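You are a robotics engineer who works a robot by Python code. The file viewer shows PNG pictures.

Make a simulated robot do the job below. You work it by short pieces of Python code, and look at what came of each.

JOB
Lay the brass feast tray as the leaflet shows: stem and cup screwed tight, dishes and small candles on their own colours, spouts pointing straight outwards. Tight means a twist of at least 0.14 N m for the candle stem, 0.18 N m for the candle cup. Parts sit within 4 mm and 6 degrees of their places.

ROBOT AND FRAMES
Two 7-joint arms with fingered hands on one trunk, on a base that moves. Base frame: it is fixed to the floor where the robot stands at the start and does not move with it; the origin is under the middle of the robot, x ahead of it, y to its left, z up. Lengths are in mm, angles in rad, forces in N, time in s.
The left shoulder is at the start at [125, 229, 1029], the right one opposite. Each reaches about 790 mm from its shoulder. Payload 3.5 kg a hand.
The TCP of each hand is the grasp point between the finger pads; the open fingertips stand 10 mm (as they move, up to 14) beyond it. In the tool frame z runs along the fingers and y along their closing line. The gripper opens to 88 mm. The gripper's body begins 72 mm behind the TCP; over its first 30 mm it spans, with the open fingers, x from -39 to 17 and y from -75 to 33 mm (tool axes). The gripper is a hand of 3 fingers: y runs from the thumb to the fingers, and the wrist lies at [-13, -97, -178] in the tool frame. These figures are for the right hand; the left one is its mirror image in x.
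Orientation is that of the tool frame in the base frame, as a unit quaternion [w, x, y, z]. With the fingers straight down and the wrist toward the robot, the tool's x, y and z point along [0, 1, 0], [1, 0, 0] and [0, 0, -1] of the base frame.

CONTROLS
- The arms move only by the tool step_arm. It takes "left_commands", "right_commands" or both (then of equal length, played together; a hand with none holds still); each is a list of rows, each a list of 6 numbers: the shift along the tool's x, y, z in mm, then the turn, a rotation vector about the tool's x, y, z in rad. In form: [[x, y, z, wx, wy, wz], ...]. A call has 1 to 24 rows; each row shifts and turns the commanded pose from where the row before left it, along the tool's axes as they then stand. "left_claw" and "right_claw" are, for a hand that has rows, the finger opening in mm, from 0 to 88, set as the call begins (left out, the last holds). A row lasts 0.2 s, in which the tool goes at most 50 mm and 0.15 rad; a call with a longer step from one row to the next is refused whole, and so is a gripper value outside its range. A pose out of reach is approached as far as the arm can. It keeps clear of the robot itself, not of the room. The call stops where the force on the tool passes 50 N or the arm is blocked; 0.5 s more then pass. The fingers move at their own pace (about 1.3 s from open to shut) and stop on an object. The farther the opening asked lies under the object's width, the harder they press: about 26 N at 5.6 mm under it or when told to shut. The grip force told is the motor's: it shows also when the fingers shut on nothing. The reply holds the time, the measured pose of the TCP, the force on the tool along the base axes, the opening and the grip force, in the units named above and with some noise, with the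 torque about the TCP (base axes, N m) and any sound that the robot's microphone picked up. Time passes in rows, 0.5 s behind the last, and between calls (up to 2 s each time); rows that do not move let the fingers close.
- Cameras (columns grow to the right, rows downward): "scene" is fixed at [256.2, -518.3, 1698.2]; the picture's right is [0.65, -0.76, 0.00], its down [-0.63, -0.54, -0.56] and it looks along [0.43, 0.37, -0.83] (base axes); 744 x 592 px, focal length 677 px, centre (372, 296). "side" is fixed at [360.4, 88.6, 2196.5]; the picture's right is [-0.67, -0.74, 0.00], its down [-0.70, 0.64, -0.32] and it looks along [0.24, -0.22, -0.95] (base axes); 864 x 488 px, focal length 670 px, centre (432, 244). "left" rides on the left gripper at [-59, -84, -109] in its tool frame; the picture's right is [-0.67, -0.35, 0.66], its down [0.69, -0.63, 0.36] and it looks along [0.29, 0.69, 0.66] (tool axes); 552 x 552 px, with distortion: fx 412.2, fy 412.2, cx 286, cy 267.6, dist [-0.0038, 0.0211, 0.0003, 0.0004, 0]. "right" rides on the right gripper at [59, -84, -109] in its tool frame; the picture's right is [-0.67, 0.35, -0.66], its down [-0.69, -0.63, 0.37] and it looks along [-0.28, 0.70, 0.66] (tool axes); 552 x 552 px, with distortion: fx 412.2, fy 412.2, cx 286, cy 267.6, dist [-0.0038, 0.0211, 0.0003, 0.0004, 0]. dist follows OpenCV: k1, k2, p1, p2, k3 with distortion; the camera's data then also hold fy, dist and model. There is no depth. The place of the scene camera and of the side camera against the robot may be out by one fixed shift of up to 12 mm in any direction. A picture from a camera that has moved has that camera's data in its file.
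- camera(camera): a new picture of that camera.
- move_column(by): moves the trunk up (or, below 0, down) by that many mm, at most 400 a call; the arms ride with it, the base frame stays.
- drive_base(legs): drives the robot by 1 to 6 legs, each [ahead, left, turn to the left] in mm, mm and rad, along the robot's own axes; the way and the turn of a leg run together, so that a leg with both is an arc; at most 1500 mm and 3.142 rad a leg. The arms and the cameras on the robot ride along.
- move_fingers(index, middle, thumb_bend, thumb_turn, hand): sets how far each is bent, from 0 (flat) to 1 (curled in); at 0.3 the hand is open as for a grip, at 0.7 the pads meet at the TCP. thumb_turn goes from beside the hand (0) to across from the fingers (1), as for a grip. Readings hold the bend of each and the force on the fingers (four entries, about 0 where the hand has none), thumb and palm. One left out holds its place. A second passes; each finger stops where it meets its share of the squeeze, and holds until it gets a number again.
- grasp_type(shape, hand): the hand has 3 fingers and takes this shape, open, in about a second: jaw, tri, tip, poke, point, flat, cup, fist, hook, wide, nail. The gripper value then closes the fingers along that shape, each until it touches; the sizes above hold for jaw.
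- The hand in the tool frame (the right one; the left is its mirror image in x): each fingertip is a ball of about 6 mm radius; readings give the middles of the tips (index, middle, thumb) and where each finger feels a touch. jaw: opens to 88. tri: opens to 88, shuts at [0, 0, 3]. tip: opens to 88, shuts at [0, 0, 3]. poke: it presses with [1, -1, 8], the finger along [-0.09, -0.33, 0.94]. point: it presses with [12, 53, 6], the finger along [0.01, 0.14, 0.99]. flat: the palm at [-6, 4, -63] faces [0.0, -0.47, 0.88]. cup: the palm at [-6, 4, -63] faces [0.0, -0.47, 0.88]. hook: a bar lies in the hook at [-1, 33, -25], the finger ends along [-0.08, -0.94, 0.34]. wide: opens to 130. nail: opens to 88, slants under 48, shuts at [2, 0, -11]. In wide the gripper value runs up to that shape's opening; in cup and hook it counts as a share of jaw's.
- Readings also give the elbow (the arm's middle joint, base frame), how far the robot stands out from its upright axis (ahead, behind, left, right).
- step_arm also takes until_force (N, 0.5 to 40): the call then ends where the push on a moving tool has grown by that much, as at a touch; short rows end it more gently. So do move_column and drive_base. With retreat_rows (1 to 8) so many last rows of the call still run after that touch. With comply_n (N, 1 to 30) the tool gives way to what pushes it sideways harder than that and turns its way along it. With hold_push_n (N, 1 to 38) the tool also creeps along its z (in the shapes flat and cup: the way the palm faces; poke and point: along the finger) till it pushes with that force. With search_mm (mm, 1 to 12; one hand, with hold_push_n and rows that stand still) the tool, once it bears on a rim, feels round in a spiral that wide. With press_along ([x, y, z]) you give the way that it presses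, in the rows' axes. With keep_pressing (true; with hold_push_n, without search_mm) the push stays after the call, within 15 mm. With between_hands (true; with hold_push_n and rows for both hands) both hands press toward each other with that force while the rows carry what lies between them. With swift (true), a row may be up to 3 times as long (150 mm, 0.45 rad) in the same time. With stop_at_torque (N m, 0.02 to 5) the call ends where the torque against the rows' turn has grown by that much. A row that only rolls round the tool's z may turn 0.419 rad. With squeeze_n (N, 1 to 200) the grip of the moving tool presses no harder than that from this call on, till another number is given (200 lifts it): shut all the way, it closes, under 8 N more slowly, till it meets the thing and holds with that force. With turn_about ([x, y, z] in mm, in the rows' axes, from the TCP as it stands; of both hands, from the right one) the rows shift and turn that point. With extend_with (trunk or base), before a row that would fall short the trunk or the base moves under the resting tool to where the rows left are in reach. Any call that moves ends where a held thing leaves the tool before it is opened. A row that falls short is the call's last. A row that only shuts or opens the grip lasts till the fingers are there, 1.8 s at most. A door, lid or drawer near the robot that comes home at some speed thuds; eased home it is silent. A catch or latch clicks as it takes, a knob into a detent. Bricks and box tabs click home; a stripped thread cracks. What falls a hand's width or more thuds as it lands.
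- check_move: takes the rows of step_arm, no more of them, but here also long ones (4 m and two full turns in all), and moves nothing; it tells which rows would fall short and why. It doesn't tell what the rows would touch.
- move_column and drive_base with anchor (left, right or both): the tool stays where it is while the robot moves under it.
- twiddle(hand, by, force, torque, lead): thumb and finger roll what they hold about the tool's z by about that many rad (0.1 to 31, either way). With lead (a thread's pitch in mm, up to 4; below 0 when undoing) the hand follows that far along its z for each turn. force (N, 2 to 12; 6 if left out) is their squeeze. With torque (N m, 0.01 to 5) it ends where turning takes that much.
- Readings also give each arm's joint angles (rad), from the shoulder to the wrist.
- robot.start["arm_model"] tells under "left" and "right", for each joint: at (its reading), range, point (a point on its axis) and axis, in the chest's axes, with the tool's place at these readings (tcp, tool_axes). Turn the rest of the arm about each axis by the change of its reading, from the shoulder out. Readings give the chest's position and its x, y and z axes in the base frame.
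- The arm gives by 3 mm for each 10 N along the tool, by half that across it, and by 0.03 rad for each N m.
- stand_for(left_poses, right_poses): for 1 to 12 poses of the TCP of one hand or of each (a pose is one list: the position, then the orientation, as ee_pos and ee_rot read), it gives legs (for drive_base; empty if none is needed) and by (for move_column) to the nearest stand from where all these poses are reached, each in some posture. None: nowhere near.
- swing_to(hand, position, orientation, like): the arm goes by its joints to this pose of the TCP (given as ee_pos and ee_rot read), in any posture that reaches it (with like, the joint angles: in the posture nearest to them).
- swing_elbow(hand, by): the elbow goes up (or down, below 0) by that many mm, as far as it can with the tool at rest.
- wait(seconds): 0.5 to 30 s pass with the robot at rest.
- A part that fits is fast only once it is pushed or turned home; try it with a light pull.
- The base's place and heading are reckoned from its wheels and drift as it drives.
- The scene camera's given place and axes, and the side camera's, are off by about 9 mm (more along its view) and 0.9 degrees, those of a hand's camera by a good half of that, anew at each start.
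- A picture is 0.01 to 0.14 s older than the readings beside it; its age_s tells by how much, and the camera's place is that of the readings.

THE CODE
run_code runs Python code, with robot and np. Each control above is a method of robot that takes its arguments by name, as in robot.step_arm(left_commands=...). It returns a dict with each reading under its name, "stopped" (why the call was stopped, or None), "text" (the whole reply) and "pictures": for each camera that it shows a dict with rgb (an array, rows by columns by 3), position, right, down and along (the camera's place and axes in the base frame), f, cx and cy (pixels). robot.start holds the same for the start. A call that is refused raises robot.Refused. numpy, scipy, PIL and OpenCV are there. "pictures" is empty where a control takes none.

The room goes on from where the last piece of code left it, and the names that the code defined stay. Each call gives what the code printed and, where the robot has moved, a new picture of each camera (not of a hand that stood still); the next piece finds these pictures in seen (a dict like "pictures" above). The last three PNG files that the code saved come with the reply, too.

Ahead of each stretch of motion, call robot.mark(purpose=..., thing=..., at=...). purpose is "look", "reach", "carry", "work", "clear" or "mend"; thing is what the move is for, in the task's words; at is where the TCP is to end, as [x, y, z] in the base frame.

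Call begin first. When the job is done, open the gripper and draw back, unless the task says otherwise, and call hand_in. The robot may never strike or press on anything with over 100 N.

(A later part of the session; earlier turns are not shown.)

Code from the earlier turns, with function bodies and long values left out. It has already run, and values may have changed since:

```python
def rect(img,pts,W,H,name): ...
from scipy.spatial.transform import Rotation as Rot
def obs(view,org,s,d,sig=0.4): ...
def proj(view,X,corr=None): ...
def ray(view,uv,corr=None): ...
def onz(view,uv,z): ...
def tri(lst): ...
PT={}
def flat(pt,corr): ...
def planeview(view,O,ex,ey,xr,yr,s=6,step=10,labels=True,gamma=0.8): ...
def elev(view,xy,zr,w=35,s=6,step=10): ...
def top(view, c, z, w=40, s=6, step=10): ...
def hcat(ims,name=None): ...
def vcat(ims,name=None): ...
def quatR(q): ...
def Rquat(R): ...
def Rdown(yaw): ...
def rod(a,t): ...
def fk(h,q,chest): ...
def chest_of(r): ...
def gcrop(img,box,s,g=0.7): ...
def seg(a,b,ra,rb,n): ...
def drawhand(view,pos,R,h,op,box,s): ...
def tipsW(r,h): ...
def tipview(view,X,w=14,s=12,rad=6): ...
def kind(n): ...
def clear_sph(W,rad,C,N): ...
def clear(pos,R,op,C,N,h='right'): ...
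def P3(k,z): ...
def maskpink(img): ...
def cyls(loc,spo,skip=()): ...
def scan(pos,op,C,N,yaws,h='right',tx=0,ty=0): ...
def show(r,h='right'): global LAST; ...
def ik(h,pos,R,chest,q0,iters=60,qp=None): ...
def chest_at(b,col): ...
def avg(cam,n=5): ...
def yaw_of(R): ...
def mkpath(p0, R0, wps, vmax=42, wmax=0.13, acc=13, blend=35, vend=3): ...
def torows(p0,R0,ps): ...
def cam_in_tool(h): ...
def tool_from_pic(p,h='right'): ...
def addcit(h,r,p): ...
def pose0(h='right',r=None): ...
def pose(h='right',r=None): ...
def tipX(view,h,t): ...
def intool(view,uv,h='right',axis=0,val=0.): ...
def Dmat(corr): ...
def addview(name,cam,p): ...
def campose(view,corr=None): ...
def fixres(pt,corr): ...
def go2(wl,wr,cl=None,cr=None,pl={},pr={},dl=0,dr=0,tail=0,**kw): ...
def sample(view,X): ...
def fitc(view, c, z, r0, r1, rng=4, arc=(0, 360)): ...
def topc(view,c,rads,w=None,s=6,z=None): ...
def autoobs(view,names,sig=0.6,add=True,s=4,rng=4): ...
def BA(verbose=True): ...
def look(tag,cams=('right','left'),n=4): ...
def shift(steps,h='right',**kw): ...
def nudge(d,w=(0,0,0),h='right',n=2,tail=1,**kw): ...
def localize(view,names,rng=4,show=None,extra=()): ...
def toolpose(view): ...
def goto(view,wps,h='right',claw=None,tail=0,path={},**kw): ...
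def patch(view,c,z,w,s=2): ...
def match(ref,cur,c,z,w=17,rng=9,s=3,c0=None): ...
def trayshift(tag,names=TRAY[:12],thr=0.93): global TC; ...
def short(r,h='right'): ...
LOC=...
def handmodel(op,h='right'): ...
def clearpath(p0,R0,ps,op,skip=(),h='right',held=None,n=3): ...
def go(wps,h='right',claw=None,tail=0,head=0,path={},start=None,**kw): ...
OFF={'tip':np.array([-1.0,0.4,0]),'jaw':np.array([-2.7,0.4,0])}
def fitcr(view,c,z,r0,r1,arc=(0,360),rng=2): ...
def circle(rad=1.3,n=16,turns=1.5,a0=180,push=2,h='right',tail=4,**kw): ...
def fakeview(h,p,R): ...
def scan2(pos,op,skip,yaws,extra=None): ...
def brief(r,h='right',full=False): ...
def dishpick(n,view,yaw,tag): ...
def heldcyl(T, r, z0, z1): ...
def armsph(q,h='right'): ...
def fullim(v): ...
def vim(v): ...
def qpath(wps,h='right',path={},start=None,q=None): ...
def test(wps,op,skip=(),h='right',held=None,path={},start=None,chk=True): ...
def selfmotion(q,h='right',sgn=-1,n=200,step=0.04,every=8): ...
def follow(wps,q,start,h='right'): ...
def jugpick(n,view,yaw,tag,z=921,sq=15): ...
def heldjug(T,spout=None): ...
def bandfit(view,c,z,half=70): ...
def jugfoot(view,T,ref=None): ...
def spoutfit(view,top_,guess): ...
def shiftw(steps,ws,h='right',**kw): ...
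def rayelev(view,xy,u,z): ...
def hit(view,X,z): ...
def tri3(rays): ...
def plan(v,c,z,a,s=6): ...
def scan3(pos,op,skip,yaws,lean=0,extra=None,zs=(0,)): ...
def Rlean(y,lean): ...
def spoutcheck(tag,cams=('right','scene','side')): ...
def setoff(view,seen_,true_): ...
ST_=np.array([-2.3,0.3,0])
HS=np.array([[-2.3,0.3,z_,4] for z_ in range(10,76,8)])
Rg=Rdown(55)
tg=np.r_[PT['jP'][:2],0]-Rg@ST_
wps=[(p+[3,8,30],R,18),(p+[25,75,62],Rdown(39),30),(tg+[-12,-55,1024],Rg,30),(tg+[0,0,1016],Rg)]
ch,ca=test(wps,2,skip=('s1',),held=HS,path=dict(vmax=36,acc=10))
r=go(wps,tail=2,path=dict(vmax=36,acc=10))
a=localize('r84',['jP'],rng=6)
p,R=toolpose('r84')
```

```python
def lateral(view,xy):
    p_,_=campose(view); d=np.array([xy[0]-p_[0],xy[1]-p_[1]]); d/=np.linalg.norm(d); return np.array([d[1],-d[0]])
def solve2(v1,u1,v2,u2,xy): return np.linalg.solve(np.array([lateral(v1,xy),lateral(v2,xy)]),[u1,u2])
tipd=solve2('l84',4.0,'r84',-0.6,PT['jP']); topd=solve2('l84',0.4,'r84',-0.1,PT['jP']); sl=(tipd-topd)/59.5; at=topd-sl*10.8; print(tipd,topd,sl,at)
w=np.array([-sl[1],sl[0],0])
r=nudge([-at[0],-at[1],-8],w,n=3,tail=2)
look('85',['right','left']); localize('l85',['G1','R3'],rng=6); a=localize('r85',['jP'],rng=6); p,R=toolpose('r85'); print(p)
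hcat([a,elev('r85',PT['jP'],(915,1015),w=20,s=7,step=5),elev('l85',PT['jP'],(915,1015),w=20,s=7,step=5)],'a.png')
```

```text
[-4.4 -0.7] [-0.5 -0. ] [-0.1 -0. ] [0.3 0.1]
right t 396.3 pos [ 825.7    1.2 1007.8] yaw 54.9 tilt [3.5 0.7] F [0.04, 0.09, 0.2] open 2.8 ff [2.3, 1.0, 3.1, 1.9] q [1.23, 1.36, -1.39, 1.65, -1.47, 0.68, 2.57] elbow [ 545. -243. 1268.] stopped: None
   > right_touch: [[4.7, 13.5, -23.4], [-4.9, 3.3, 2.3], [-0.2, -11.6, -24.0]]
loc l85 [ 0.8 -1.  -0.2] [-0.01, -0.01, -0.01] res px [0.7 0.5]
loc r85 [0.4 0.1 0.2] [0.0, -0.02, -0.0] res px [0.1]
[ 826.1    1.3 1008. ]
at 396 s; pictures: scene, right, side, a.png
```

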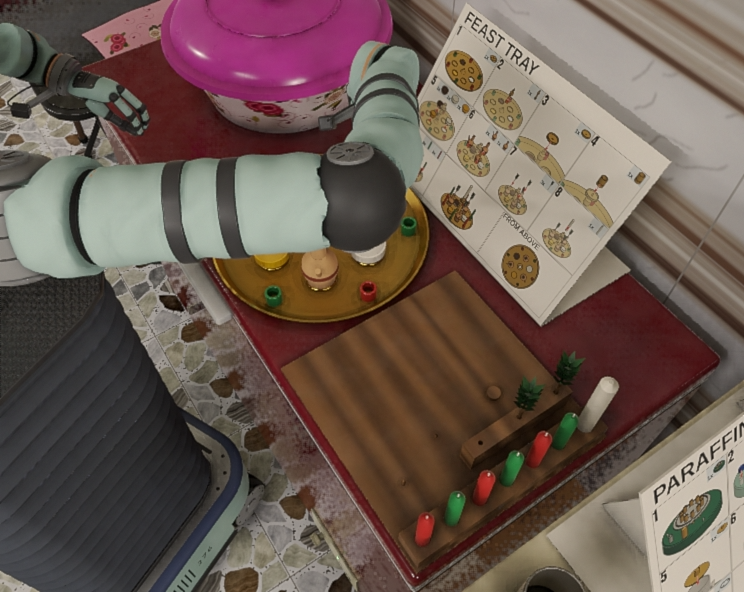

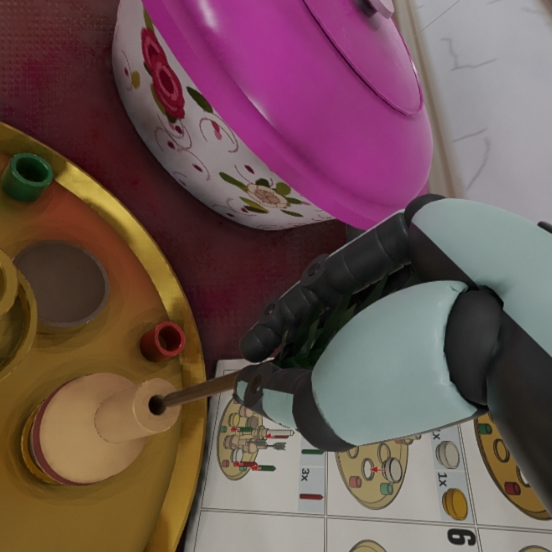

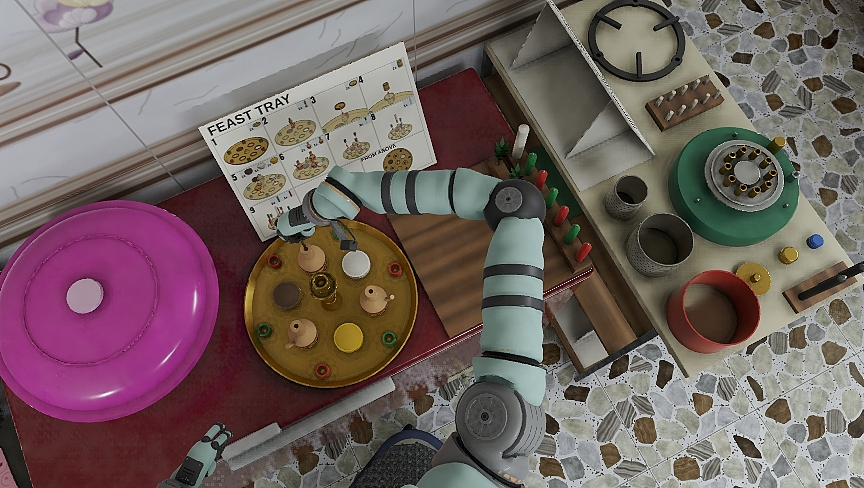

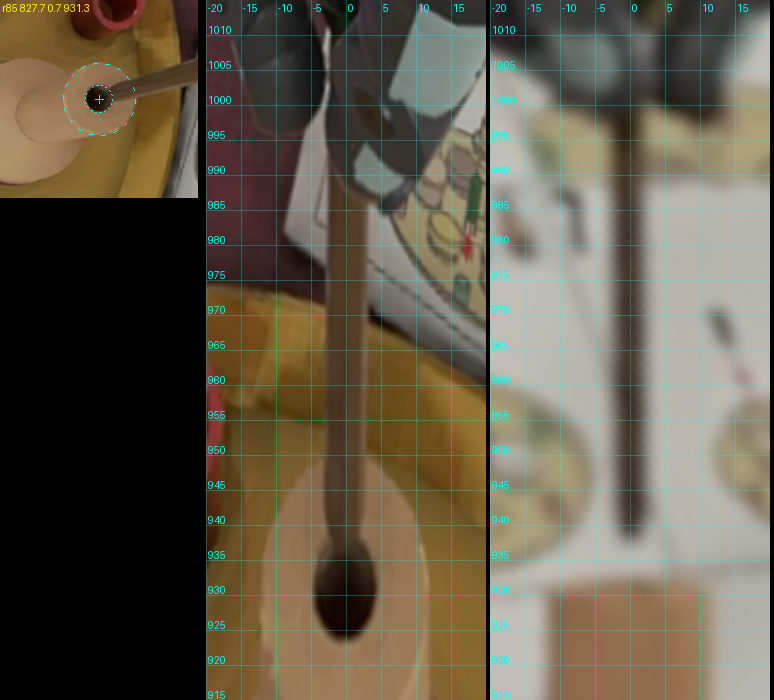

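```python
r=shift([[0,0,-3],[0,0,-3],[0,0,-4]]+[[0,0,-5]]*6+[[0,0,-3],[0,0,-2],[0,0,-2],[0,0,-2],[0,0,-2],[0,0,-2]],until_force=2); print(r['right_finger forces'])
look('86',['right','left']); localize('l86',['G1','R3'],rng=6); p,R=toolpose('r86'); print(p)
hcat([vim('r86'),elev('l86',PT['jP'],(815,1015),w=40,s=4,step=10)],'a.png')
```

```text
right t 399.6 pos [825.9   1.4 959.1] yaw 55.0 tilt [3.8 0.3] F [-0.9, 1.0, 0.1] open 2.1 ff [2.5, 1.1, 3.8, 2.8] q [1.15, 1.3, -1.4, 1.6, -1.5, 0.59, 2.58] elbow [ 550. -239. 1247.] stopped: stopped in row 14 (right hand): the force on the tool changed by as much as was asked; the commanded pose now lies on the row's line, as far along as the tool got
   > right_touch: [[5.0, 12.8, -23.2], [-4.4, 3.6, 2.5], [0.0, -12.6, -24.1]]
[2.5, 1.1, 0.1, 0.0, 3.8, 2.8]
loc l86 [ 0.9 -1.  -0.1] [-0.01, -0.01, -0.01] res px [0.7 0.5]
[825.9   1.4 959.1]
at 400 s; pictures: scene, right, side, a.png
```

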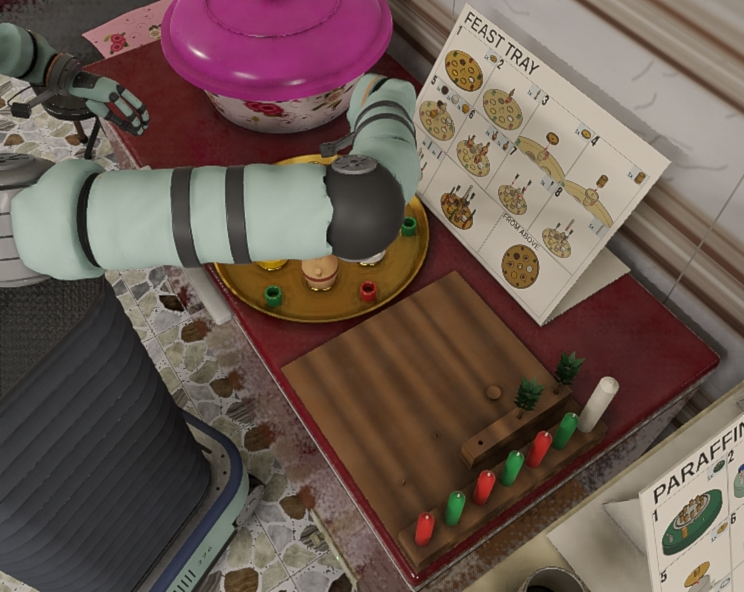

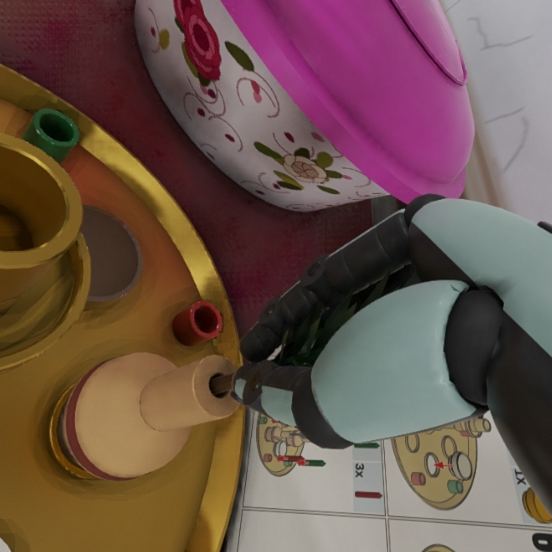

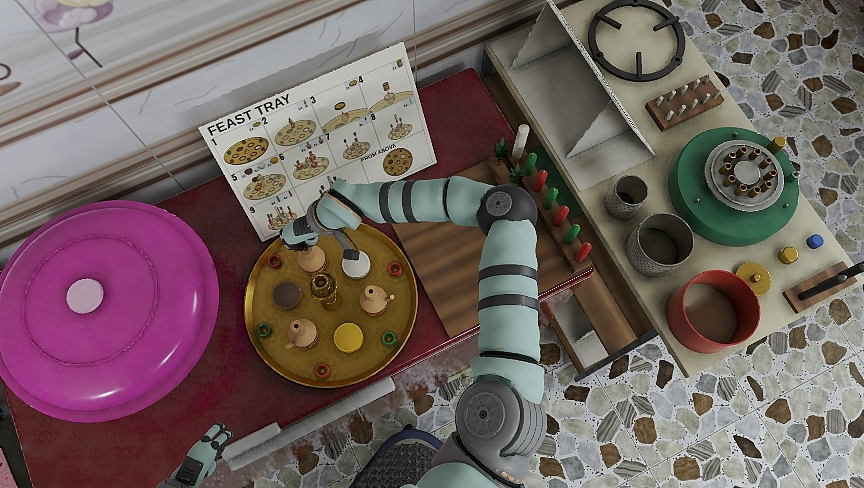

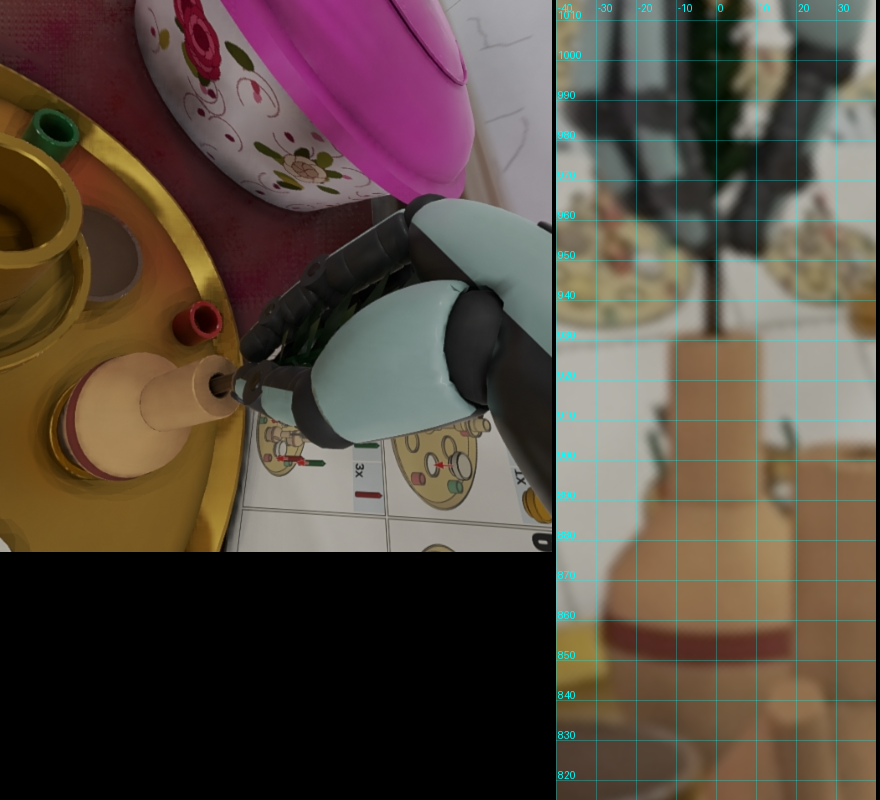

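```python
LOC['s1']=P3('jP',889)
p,R=pose(); Rg=Rdown(28); tg=np.r_[PT['s2'][:2],0]-Rg@OFF['jaw']
wps=[(p+[0,0,98],Rdown(55),16),(np.r_[p[:2]+[-15,-60],1052],Rdown(52),25),(np.r_[tg[:2]+[15,60],1005],Rdown(30),35),(tg+[0,0,990],Rg)]
ch,ca=test(wps,54,skip=('s1',),path=dict(acc=10)); assert ch>10 and ca>15
robot.mark(purpose='clear',thing='first sprig',at=[float(p[0]),float(p[1]),1050.])
r=robot.step_arm(right_commands=[[0]*6],right_claw=54); brief(r)
robot.mark(purpose='reach',thing='second sprig',at=[float(tg[0]),float(tg[1]),899.])
r=go(wps,tail=1,path=dict(acc=10))
look('87',['right','left','scene','side']); localize('l87',['G1','R3'],rng=6)
hcat([elev('l87',PT['jP'],(880,1040),w=30,s=4),elev('sc87',PT['jP'],(880,1040),w=30,s=4),top('r87',PT['s2'],872,20,12,5),elev('r87',PT['s2'],(850,990),w=30,s=4)],'a.png')
```

```text
18 rows; hand 19.9 ('s2', 'sph31', 'row', 16) | arm (121.7, 'cup', 0) True q [0.74, 1.89, -1.63, 1.18, -0.2, 0.97, 1.21] elbow [ 399. -312. 1319.]
every row is in reach
right t 401.8 pos [825.5   1.5 959.5] yaw 55.0 tilt [3.8 0.3] F [-0.11, -0.13, 0.69] open 53.0 ff [0.0, 0.0, 0.1, 1.4] q [1.15, 1.3, -1.4, 1.6, -1.5, 0.59, 2.58] elbow [ 548. -235. 1244.] stopped: None
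right t 406.6 pos [ 663.3 -418.1  989.4] yaw 28.1 tilt [0.2 0.1] F [-0.1, 0.6, 0.3] open 53.1 ff [0.1, 0.0, 0.1, 0.0] q [0.69, 1.9, -1.57, 1.19, -0.2, 0.97, 1.2] elbow [ 397. -310. 1318.] stopped: None
loc l87 [ 2.2 -0.6 -0.5] [0.02, -0.02, 0.02] res px [0.9 0.8]
at 407 s; pictures: scene, right, side, a.png
```

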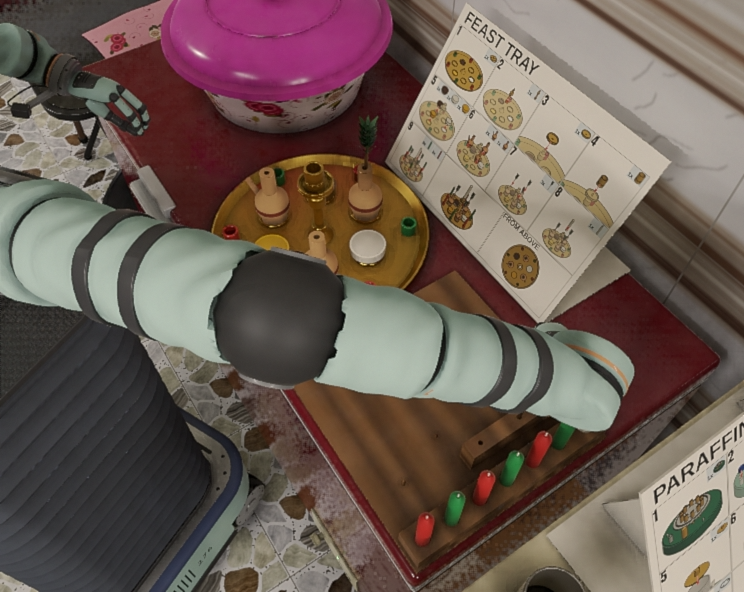

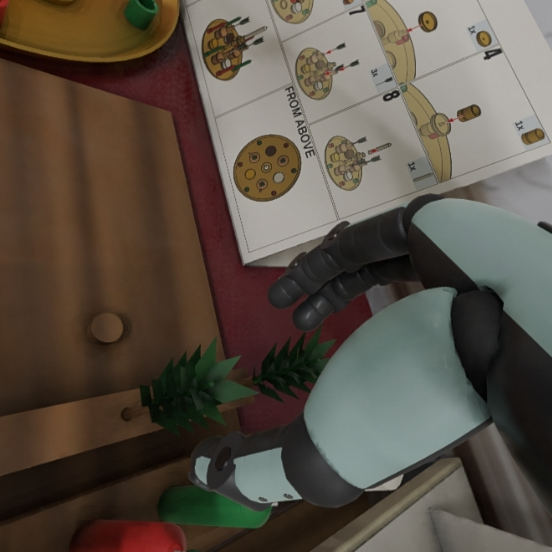

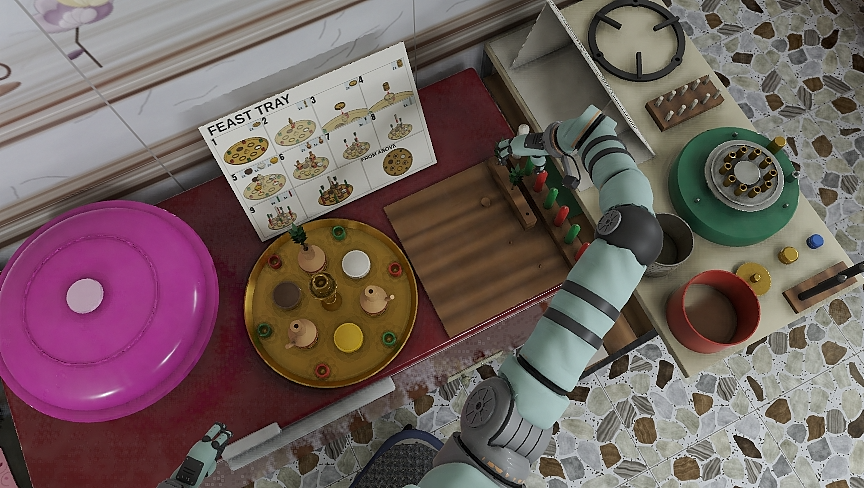

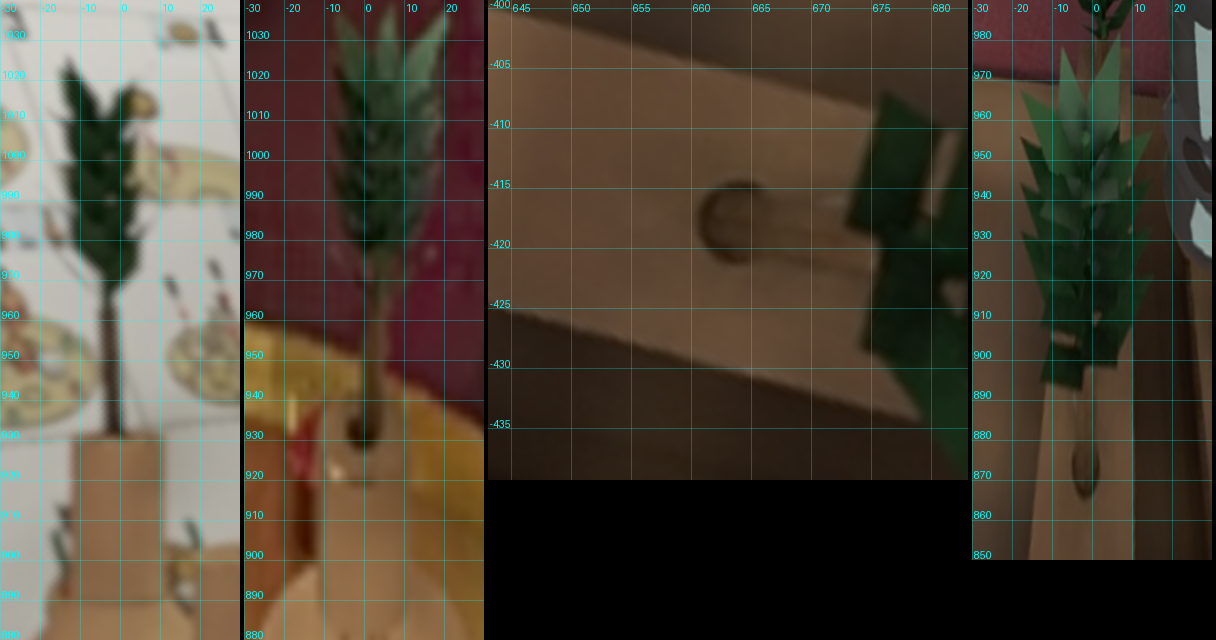

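```python
setoff('r87',[664.1,-418.0],PT['s2']); p,R=toolpose('r87'); print(p)
wps=[(tg+[0,0,975],Rg,6),(tg+[0,0,904],None)]
ch,ca=test(wps,37,skip=('s2',),start=(p,R),path=dict(vmax=12,acc=6,vend=2)); assert ch>7
r=go(wps,start=(p,R),claw=37,path=dict(vmax=12,acc=6,vend=2))
print(r['right_finger forces'])
look('88',['right']); p,R=toolpose('r88')
hcat([vim('r88'),top('r88',PT['s2'],872,20,12,5),elev('r88',PT['s2'],(860,980),w=30,s=5)],'a.png')
```

```text
[ 662.2 -419.4  989.4]
10 rows; hand 11.6 ('s3', 'sph13', 'row', 6) | arm (82.2, 'c3', 9) True q [0.58, 1.69, -1.6, 1.03, -0.0, 0.92, 1.04] elbow [ 425. -314. 1261.]
every row is in reach
right t 408.9 pos [ 661.2 -416.1  904.4] yaw 28.2 tilt [-0.2 -0. ] F [-0.1, -0.7, 0.3] open 36.7 ff [0.1, 0.1, 0.0, 0.0] q [0.66, 1.71, -1.7, 1.07, 0.04, 0.91, 1.02] elbow [ 428. -315. 1270.] stopped: None
[0.1, 0.1, 0.1, 0.0, 0.0, 0.0]
at 409 s; pictures: scene, right, side, a.png
```

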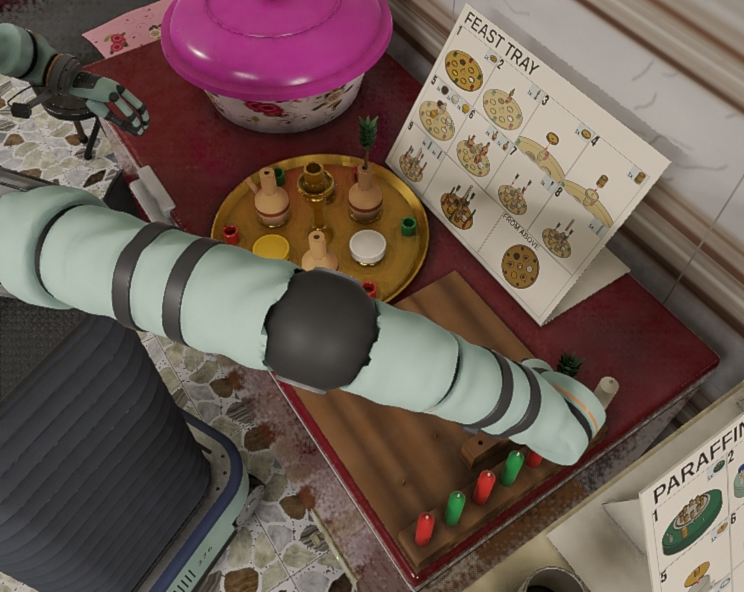

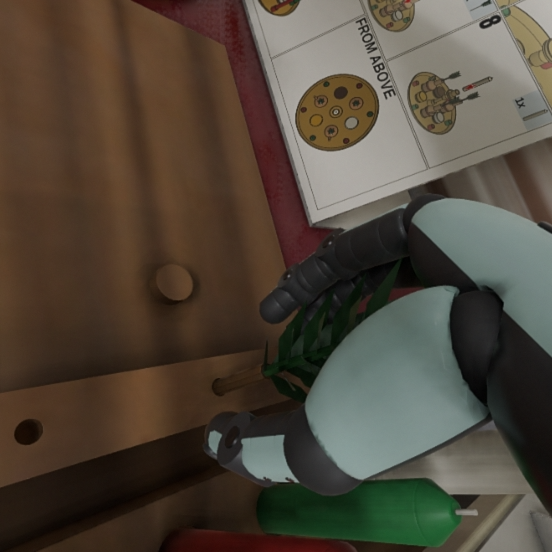

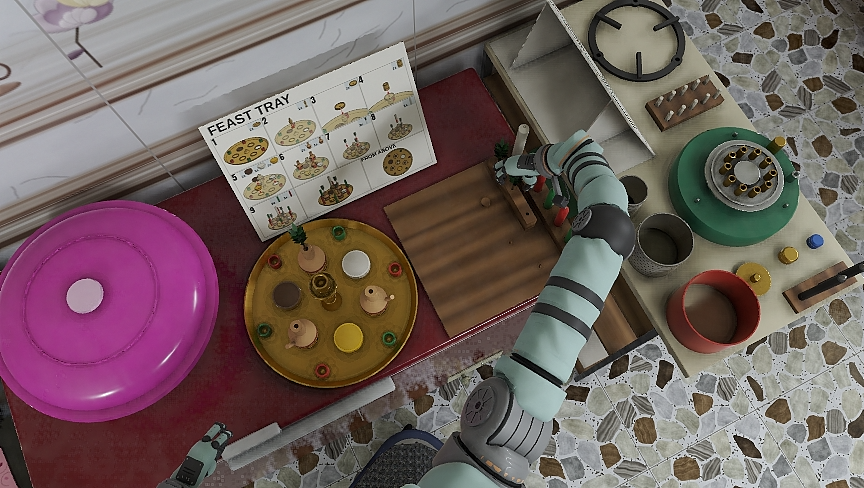

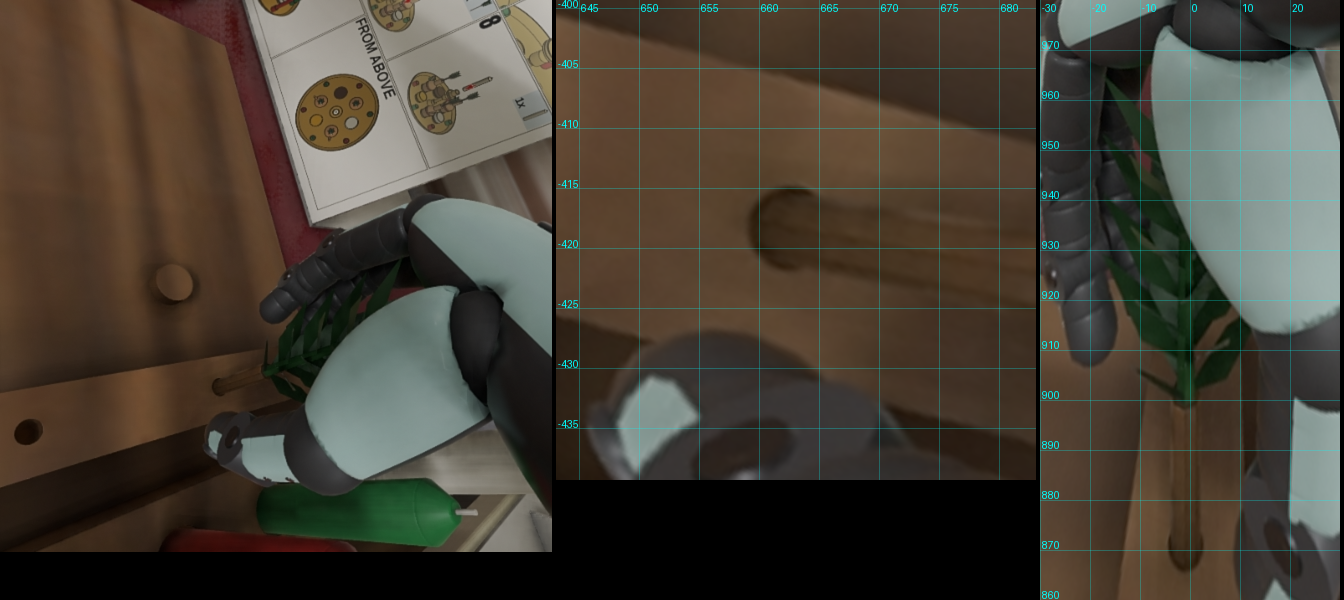

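```python
r=robot.step_arm(right_commands=[[0,0,2.5,0,0,0],[0,0,1.7,0,0,0]]+[[0]*6]*6,right_claw=0,squeeze_n=4); brief(r); print(r['right_finger forces'],r['right_fingertips'])
assert r['right_opening']<6 and r['right_finger forces'][4]>1.5
robot.mark(purpose='carry',thing='second sprig',at=[718.,113.,959.])
r=shift([[0,0,3]]+[[0,0,5]]*10,until_force=4); print(r['right_finger forces'],r['right_fingertips'])
look('89',['right']); p,R=toolpose('r89')
hcat([vim('r89'),elev('r89',PT['s2'],(860,980),w=30,s=5)],'a.png')
Rg=Rdown(30); tg=np.r_[PT['jB'][:2],0]-Rg@ST_
wps=[(p+[0,8,30],R,18),(p+[-5,75,65],Rdown(32),30),(np.r_[640,-60,1030],Rdown(40),50),(np.r_[665,75,1026],Rdown(35),35),(tg+[0,0,1016],Rg)]
test(wps[:-1]+[(tg+[0,0,1016],Rg,3),(tg+[0,0,957],Rg)],2,skip=('s2','jB'),held=HS,path=dict(vmax=36,acc=10)); qpath(wps)
```

```text
right t 411.0 pos [ 662.8 -414.9  900.7] yaw 28.2 tilt [-0.3 -0.1] F [0.08, 0.15, 0.7] open 3.1 ff [3.0, 0.9, 3.9, 1.3] q [0.65, 1.7, -1.7, 1.06, 0.04, 0.91, 1.01] elbow [ 430. -313. 1263.] stopped: None
   > right_touch: [[3.9, 13.0, -22.2], [-4.8, 3.3, 3.1], [1.8, -13.7, -22.8]]
[3.0, 0.9, 0.0, 0.0, 3.9, 1.3] [[5.2, 3.5, 3.4], [-9.0, 5.9, 3.5], [0.0, -9.5, 1.7]]
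right t 413.6 pos [ 663.5 -415.4  953.7] yaw 28.1 tilt [-0.3 -0.2] F [-0.7, 0.1, -0.9] open 0.8 ff [3.8, 0.7, 4.9, 1.0] q [0.74, 1.83, -1.68, 1.16, -0.1, 0.92, 1.13] elbow [ 411. -313. 1301.] stopped: None
   > right_touch: [[3.9, 11.6, -21.5], [-5.4, 2.5, 2.8], [0.0, -13.2, -23.6]]
[3.8, 0.7, 0.0, 0.1, 4.9, 1.0] [[4.8, 4.8, 3.8], [-8.6, 5.6, 3.1], [-0.6, -10.5, 3.7]]
22 rows; hand 5.9 ('srack', 'held', 'row', 0) | arm (136.4, 'c3', 0) False q [-1.12, 2.54, 0.78, 2.14, 0.65, -0.46, 1.83] elbow [ 526. -188. 1375.]
right hand would fall short: row 18, 19, 20, 21 (row 18: joint 1, 2 at its end (1 is at the shoulder); short by 24.0 mm and 0.035 rad; another posture of the arm reaches the last pose; with extend_with the robot looks for a place from which the rows are in reach)
0 [ 663. -413.  961.] 28 [0.75, 1.84, -1.68, 1.17, -0.14, 0.92, 1.17] True [ 408. -314. 1303.]
1 [ 663. -406.  980.] 28 [0.79, 1.89, -1.67, 1.24, -0.2, 0.9, 1.23] True [ 398. -313. 1318.]
2 [ 661. -379.  998.] 30 [0.83, 1.98, -1.63, 1.39, -0.28, 0.84, 1.33] True [ 382. -311. 1336.]
3 [ 659. -342. 1015.] 32 [0.85, 2.06, -1.58, 1.57, -0.37, 0.76, 1.45] True [ 365. -308. 1353.]
4 [ 656. -302. 1020.] 33 [0.85, 2.11, -1.53, 1.73, -0.43, 0.65, 1.59] True [ 355. -304. 1364.]
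5 [ 653. -261. 1022.] 34 [0.82, 2.13, -1.46, 1.88, -0.51, 0.54, 1.75] True [ 351. -302. 1371.]
6 [ 651. -220. 1024.] 35 [0.76, 2.14, -1.36, 2.02, -0.62, 0.44, 1.94] True [ 351. -299. 1376.]
7 [ 648. -179. 1025.] 37 [0.64, 2.14, -1.2, 2.13, -0.78, 0.35, 2.2] True [ 357. -296. 1381.]
8 [ 645. -138. 1027.] 38 [0.43, 2.14, -0.94, 2.23, -1.05, 0.27, 2.58] True [ 370. -291. 1386.]
9 [ 643.  -97. 1028.] 39 [-0.06, 2.21, -0.45, 2.29, -1.25, 0.14, 2.97] True [ 397. -270. 1407.]
10 [ 643.  -56. 1029.] 39 [-0.4, 2.46, -0.16, 2.33, -0.92, -0.13, 2.97] True [ 442. -211. 1447.]
11 [ 648.  -16. 1029.] 38 [-0.52, 2.54, 0.04, 2.34, -0.25, -0.2, 2.47] True [ 465. -189. 1448.]
12 [ 656.   25. 1027.] 37 [-0.67, 2.54, 0.31, 2.33, 0.41, -0.32, 1.96] True [ 484. -185. 1434.]
13 [ 666.   64. 1026.] 35 [-0.89, 2.54, 0.62, 2.28, 0.8, -0.49, 1.73] True [ 508. -183. 1410.]
14 [ 686.   90. 1022.] 33 [-1.12, 2.54, 0.92, 2.18, 1.01, -0.64, 1.59] False [ 527. -185. 1378.]
15 [ 705.  104. 1018.] 31 [-1.12, 2.54, 0.92, 2.14, 1.02, -0.6, 1.58] False [ 527. -185. 1378.]
16 [ 715.  111. 1016.] 30 [-1.12, 2.54, 0.92, 2.12, 1.02, -0.58, 1.58] False [ 527. -185. 1378.]
17 [ 717.  113. 1016.] 30 [-1.12, 2.54, 0.92, 2.12, 1.02, -0.57, 1.58] False [ 527. -185. 1378.]
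at 414 s; pictures: scene, right, side, a.png
```

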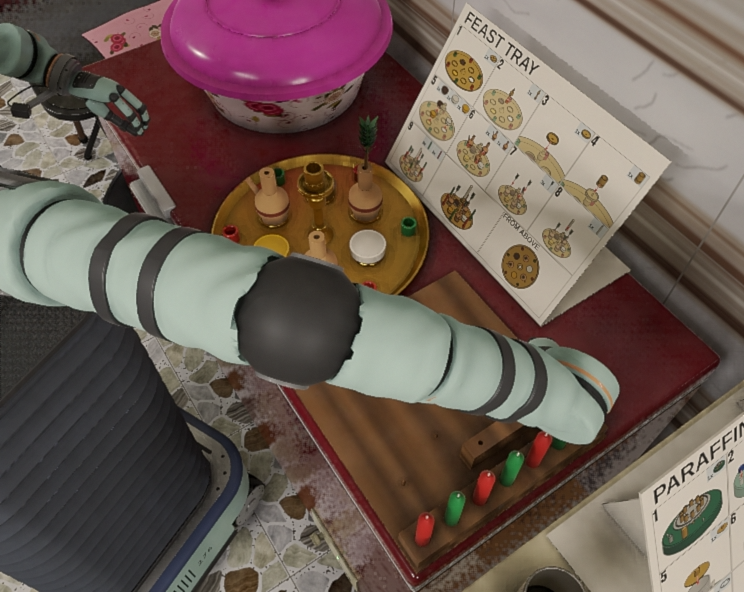

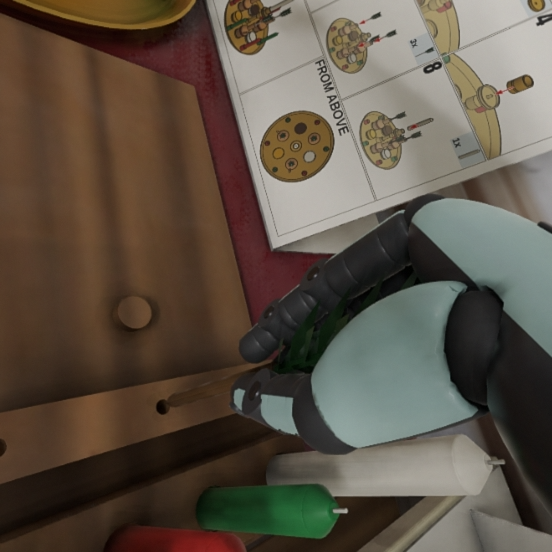

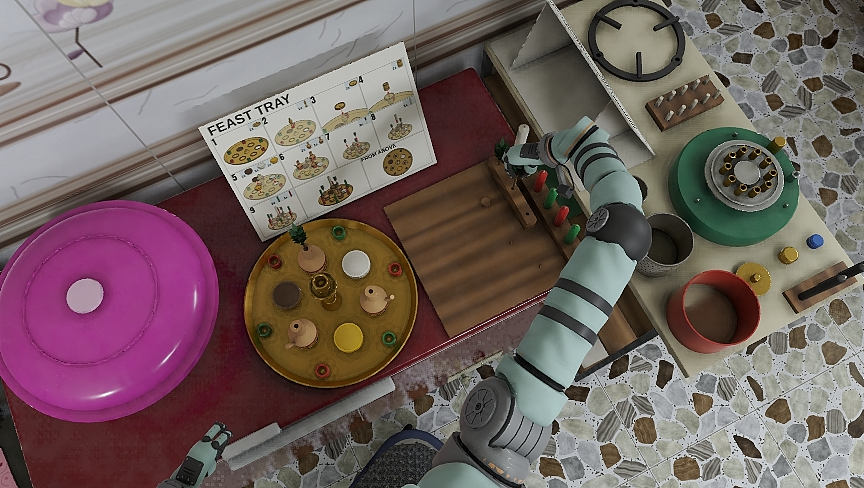

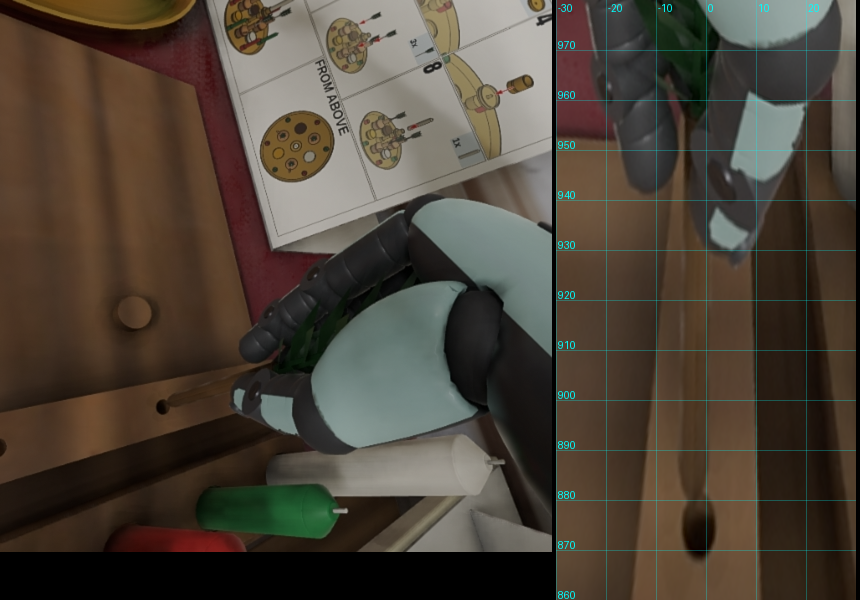

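```python
for y in (45,60,75):
    Rg=Rdown(y); tg=np.r_[PT['jB'][:2],0]-Rg@ST_
    wps=[(p+[0,8,30],R,18),(p+[15,75,65],Rdown(33),30),(np.r_[725,-90,1072],Rdown(y-3),60),(np.r_[722,80,1076],Rg,35),(tg+[0,0,1016],Rg)]
    print(y); test(wps[:-1]+[(tg+[0,0,1016],Rg,3),(tg+[0,0,957],Rg)],2,skip=('s2','jB'),held=HS,path=dict(vmax=40,acc=11))
qpath(wps)
```

```text
45
21 rows; hand 6.0 ('srack', 'held', 'row', 0) | arm (111.8, 'cup', 20) True q [0.5, 0.79, -0.49, 2.05, -2.78, 1.52, 2.96] elbow [ 500. -192. 1057.]
every row is in reach
60
21 rows; hand 6.0 ('srack', 'held', 'row', 0) | arm (104.3, 'cup', 20) True q [0.76, 1.07, -0.86, 1.98, -2.28, 1.08, 2.97] elbow [ 535. -226. 1147.]
every row is in reach
75
21 rows; hand 6.0 ('srack', 'held', 'row', 0) | arm (91.1, 's1', 20) True q [1.16, 1.2, -1.38, 1.9, -1.73, 0.71, 2.68] elbow [ 565. -218. 1230.]
every row is in reach
0 [ 663. -413.  961.] 28 [0.75, 1.84, -1.68, 1.17, -0.14, 0.92, 1.17] True [ 408. -314. 1304.]
1 [ 664. -406.  980.] 28 [0.79, 1.89, -1.66, 1.23, -0.21, 0.91, 1.24] True [ 399. -313. 1317.]
2 [ 670. -379.  999.] 30 [0.84, 1.95, -1.63, 1.36, -0.31, 0.86, 1.35] True [ 387. -311. 1332.]
3 [ 678. -341. 1016.] 33 [0.88, 2.0, -1.56, 1.49, -0.44, 0.81, 1.48] True [ 378. -309. 1343.]
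4 [ 686. -302. 1027.] 39 [0.9, 2.01, -1.5, 1.59, -0.56, 0.81, 1.56] True [ 377. -308. 1347.]
5 [ 693. -262. 1035.] 45 [0.93, 2.0, -1.43, 1.67, -0.68, 0.83, 1.63] True [ 381. -308. 1346.]
6 [ 701. -221. 1044.] 52 [0.95, 1.97, -1.37, 1.73, -0.79, 0.86, 1.7] True [ 389. -308. 1342.]
7 [ 708. -181. 1053.] 58 [0.99, 1.92, -1.31, 1.78, -0.9, 0.91, 1.76] True [ 402. -307. 1336.]
8 [ 715. -141. 1061.] 64 [1.04, 1.85, -1.26, 1.81, -1.0, 0.96, 1.81] True [ 420. -304. 1327.]
9 [ 721. -100. 1068.] 69 [1.09, 1.77, -1.23, 1.84, -1.1, 1.0, 1.88] True [ 441. -300. 1318.]
10 [ 724.  -58. 1072.] 72 [1.14, 1.7, -1.22, 1.87, -1.19, 1.01, 2.0] True [ 461. -293. 1310.]
11 [ 724.  -17. 1074.] 73 [1.19, 1.62, -1.22, 1.92, -1.28, 0.99, 2.15] True [ 482. -283. 1304.]
12 [ 723.   25. 1075.] 74 [1.24, 1.53, -1.23, 1.95, -1.38, 0.97, 2.31] True [ 505. -270. 1297.]
13 [ 722.   67. 1072.] 75 [1.29, 1.43, -1.26, 1.97, -1.48, 0.95, 2.46] True [ 530. -252. 1290.]
14 [ 720.   93. 1051.] 75 [1.29, 1.35, -1.29, 1.97, -1.57, 0.9, 2.57] True [ 547. -238. 1279.]
15 [ 718.  104. 1030.] 75 [1.27, 1.3, -1.31, 1.96, -1.63, 0.85, 2.63] True [ 555. -231. 1268.]
16 [ 717.  110. 1019.] 75 [1.26, 1.27, -1.33, 1.96, -1.66, 0.83, 2.66] True [ 559. -226. 1262.]
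17 [ 717.  111. 1016.] 75 [1.25, 1.27, -1.33, 1.96, -1.67, 0.82, 2.66] True [ 560. -225. 1261.]
at 414 s; pictures: scene, side
```

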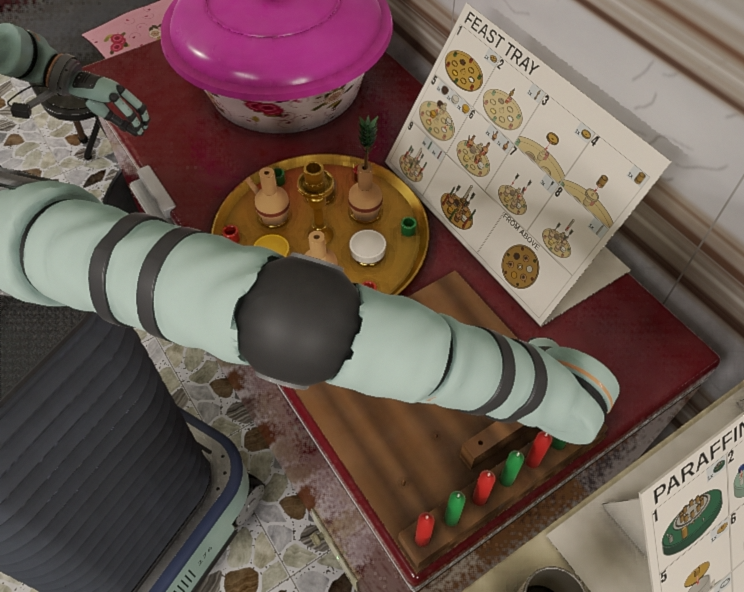

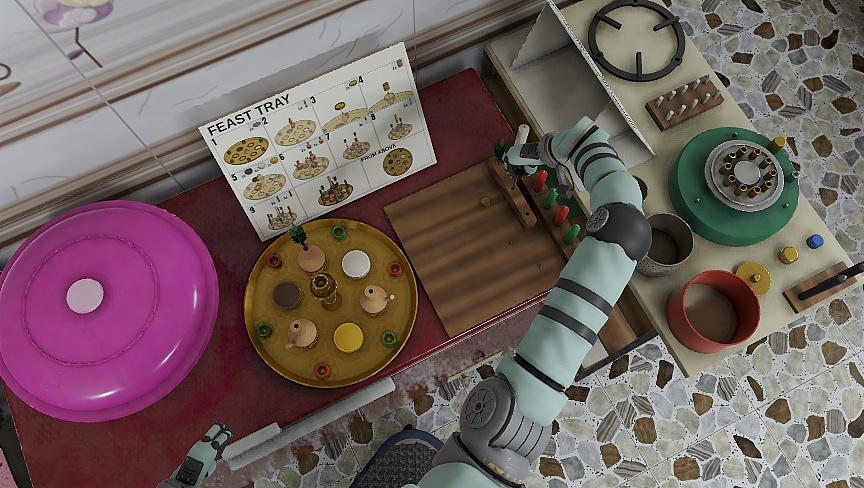

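```python
p85,R85=toolpose('r85'); SV=R85.T@np.array([0,0,-1.]); SP0=R85.T@(np.r_[PT['jP'][:2],p85[2]]-p85); print(SV,SP0)
def upright(R0,v):
    a=R0@v; w=np.cross(a,[0,0,-1.]); return Rot.from_rotvec(w/np.linalg.norm(w)*np.arcsin(np.linalg.norm(w))).as_matrix()@R0
Rg=upright(Rdown(75),SV); tg=np.r_[PT['jB'][:2],0]-Rg@SP0; tg[2]=0
wps=[(p+[0,8,30],R,18),(p+[15,75,65],Rdown(33),30),(np.r_[725,-90,1072],Rdown(72),60),(np.r_[722,80,1076],Rg,35),(tg+[0,0,1014],Rg)]
ch,ca=test(wps[:-1]+[(tg+[0,0,1016],Rg,3),(tg+[0,0,957],Rg)],2,skip=('s2','jB'),held=HS,path=dict(vmax=40,acc=11)); assert ch>4
ch,ca=test(wps,2,skip=('s2',),held=HS,path=dict(vmax=40,acc=11)); assert ch>3
r=go(wps,tail=2,path=dict(vmax=40,acc=11)); print(r['right_finger forces'])
look('90',['right','left']); localize('l90',['G1','R3'],rng=6); a=localize('r90',['jB'],rng=6); p,R=toolpose('r90'); print(p)
hcat([a,elev('r90',PT['jB'],(915,1015),w=20,s=7,step=5),elev('l90',PT['jB'],(915,1015),w=20,s=7,step=5)],'a.png')
```

```text
[ 0. -0.  1.] [-2.1  0.9  0.1]
21 rows; hand 6.0 ('srack', 'held', 'row', 0) | arm (94.7, 's1', 20) True q [1.14, 1.22, -1.39, 1.93, -1.78, 0.63, 2.72] elbow [ 560. -225. 1231.]
every row is in reach
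20 rows; hand 6.0 ('jB', 'held', 'row', 19) | arm (136.6, 'c3', 0) True q [1.23, 1.29, -1.34, 1.99, -1.7, 0.74, 2.7] elbow [ 554. -232. 1260.]
every row is in reach
right t 418.6 pos [ 716.9  109.8 1016.6] yaw 75.0 tilt [2.7 2.2] F [0.01, 0.03, -0.09] open 0.2 ff [3.8, 0.4, 4.3, 1.4] q [1.24, 1.32, -1.34, 2.02, -1.7, 0.73, 2.71] elbow [ 553. -235. 1262.] stopped: None
   > right_touch: [[3.6, 12.3, -23.2], [-6.4, 2.1, 3.7], [0.3, -13.4, -22.4]]
[3.8, 0.4, 0.0, 0.0, 4.3, 1.4]
loc l90 [ 2.3 -0.8  0. ] [-0.02, -0.04, 0.02] res px [0.7 0.7]
loc r90 [-0.2  0.3 -0. ] [0.01, 0.01, 0.01] res px [0.]
[ 716.6  110.1 1016.6]
at 419 s; pictures: scene, right, side, a.png
```

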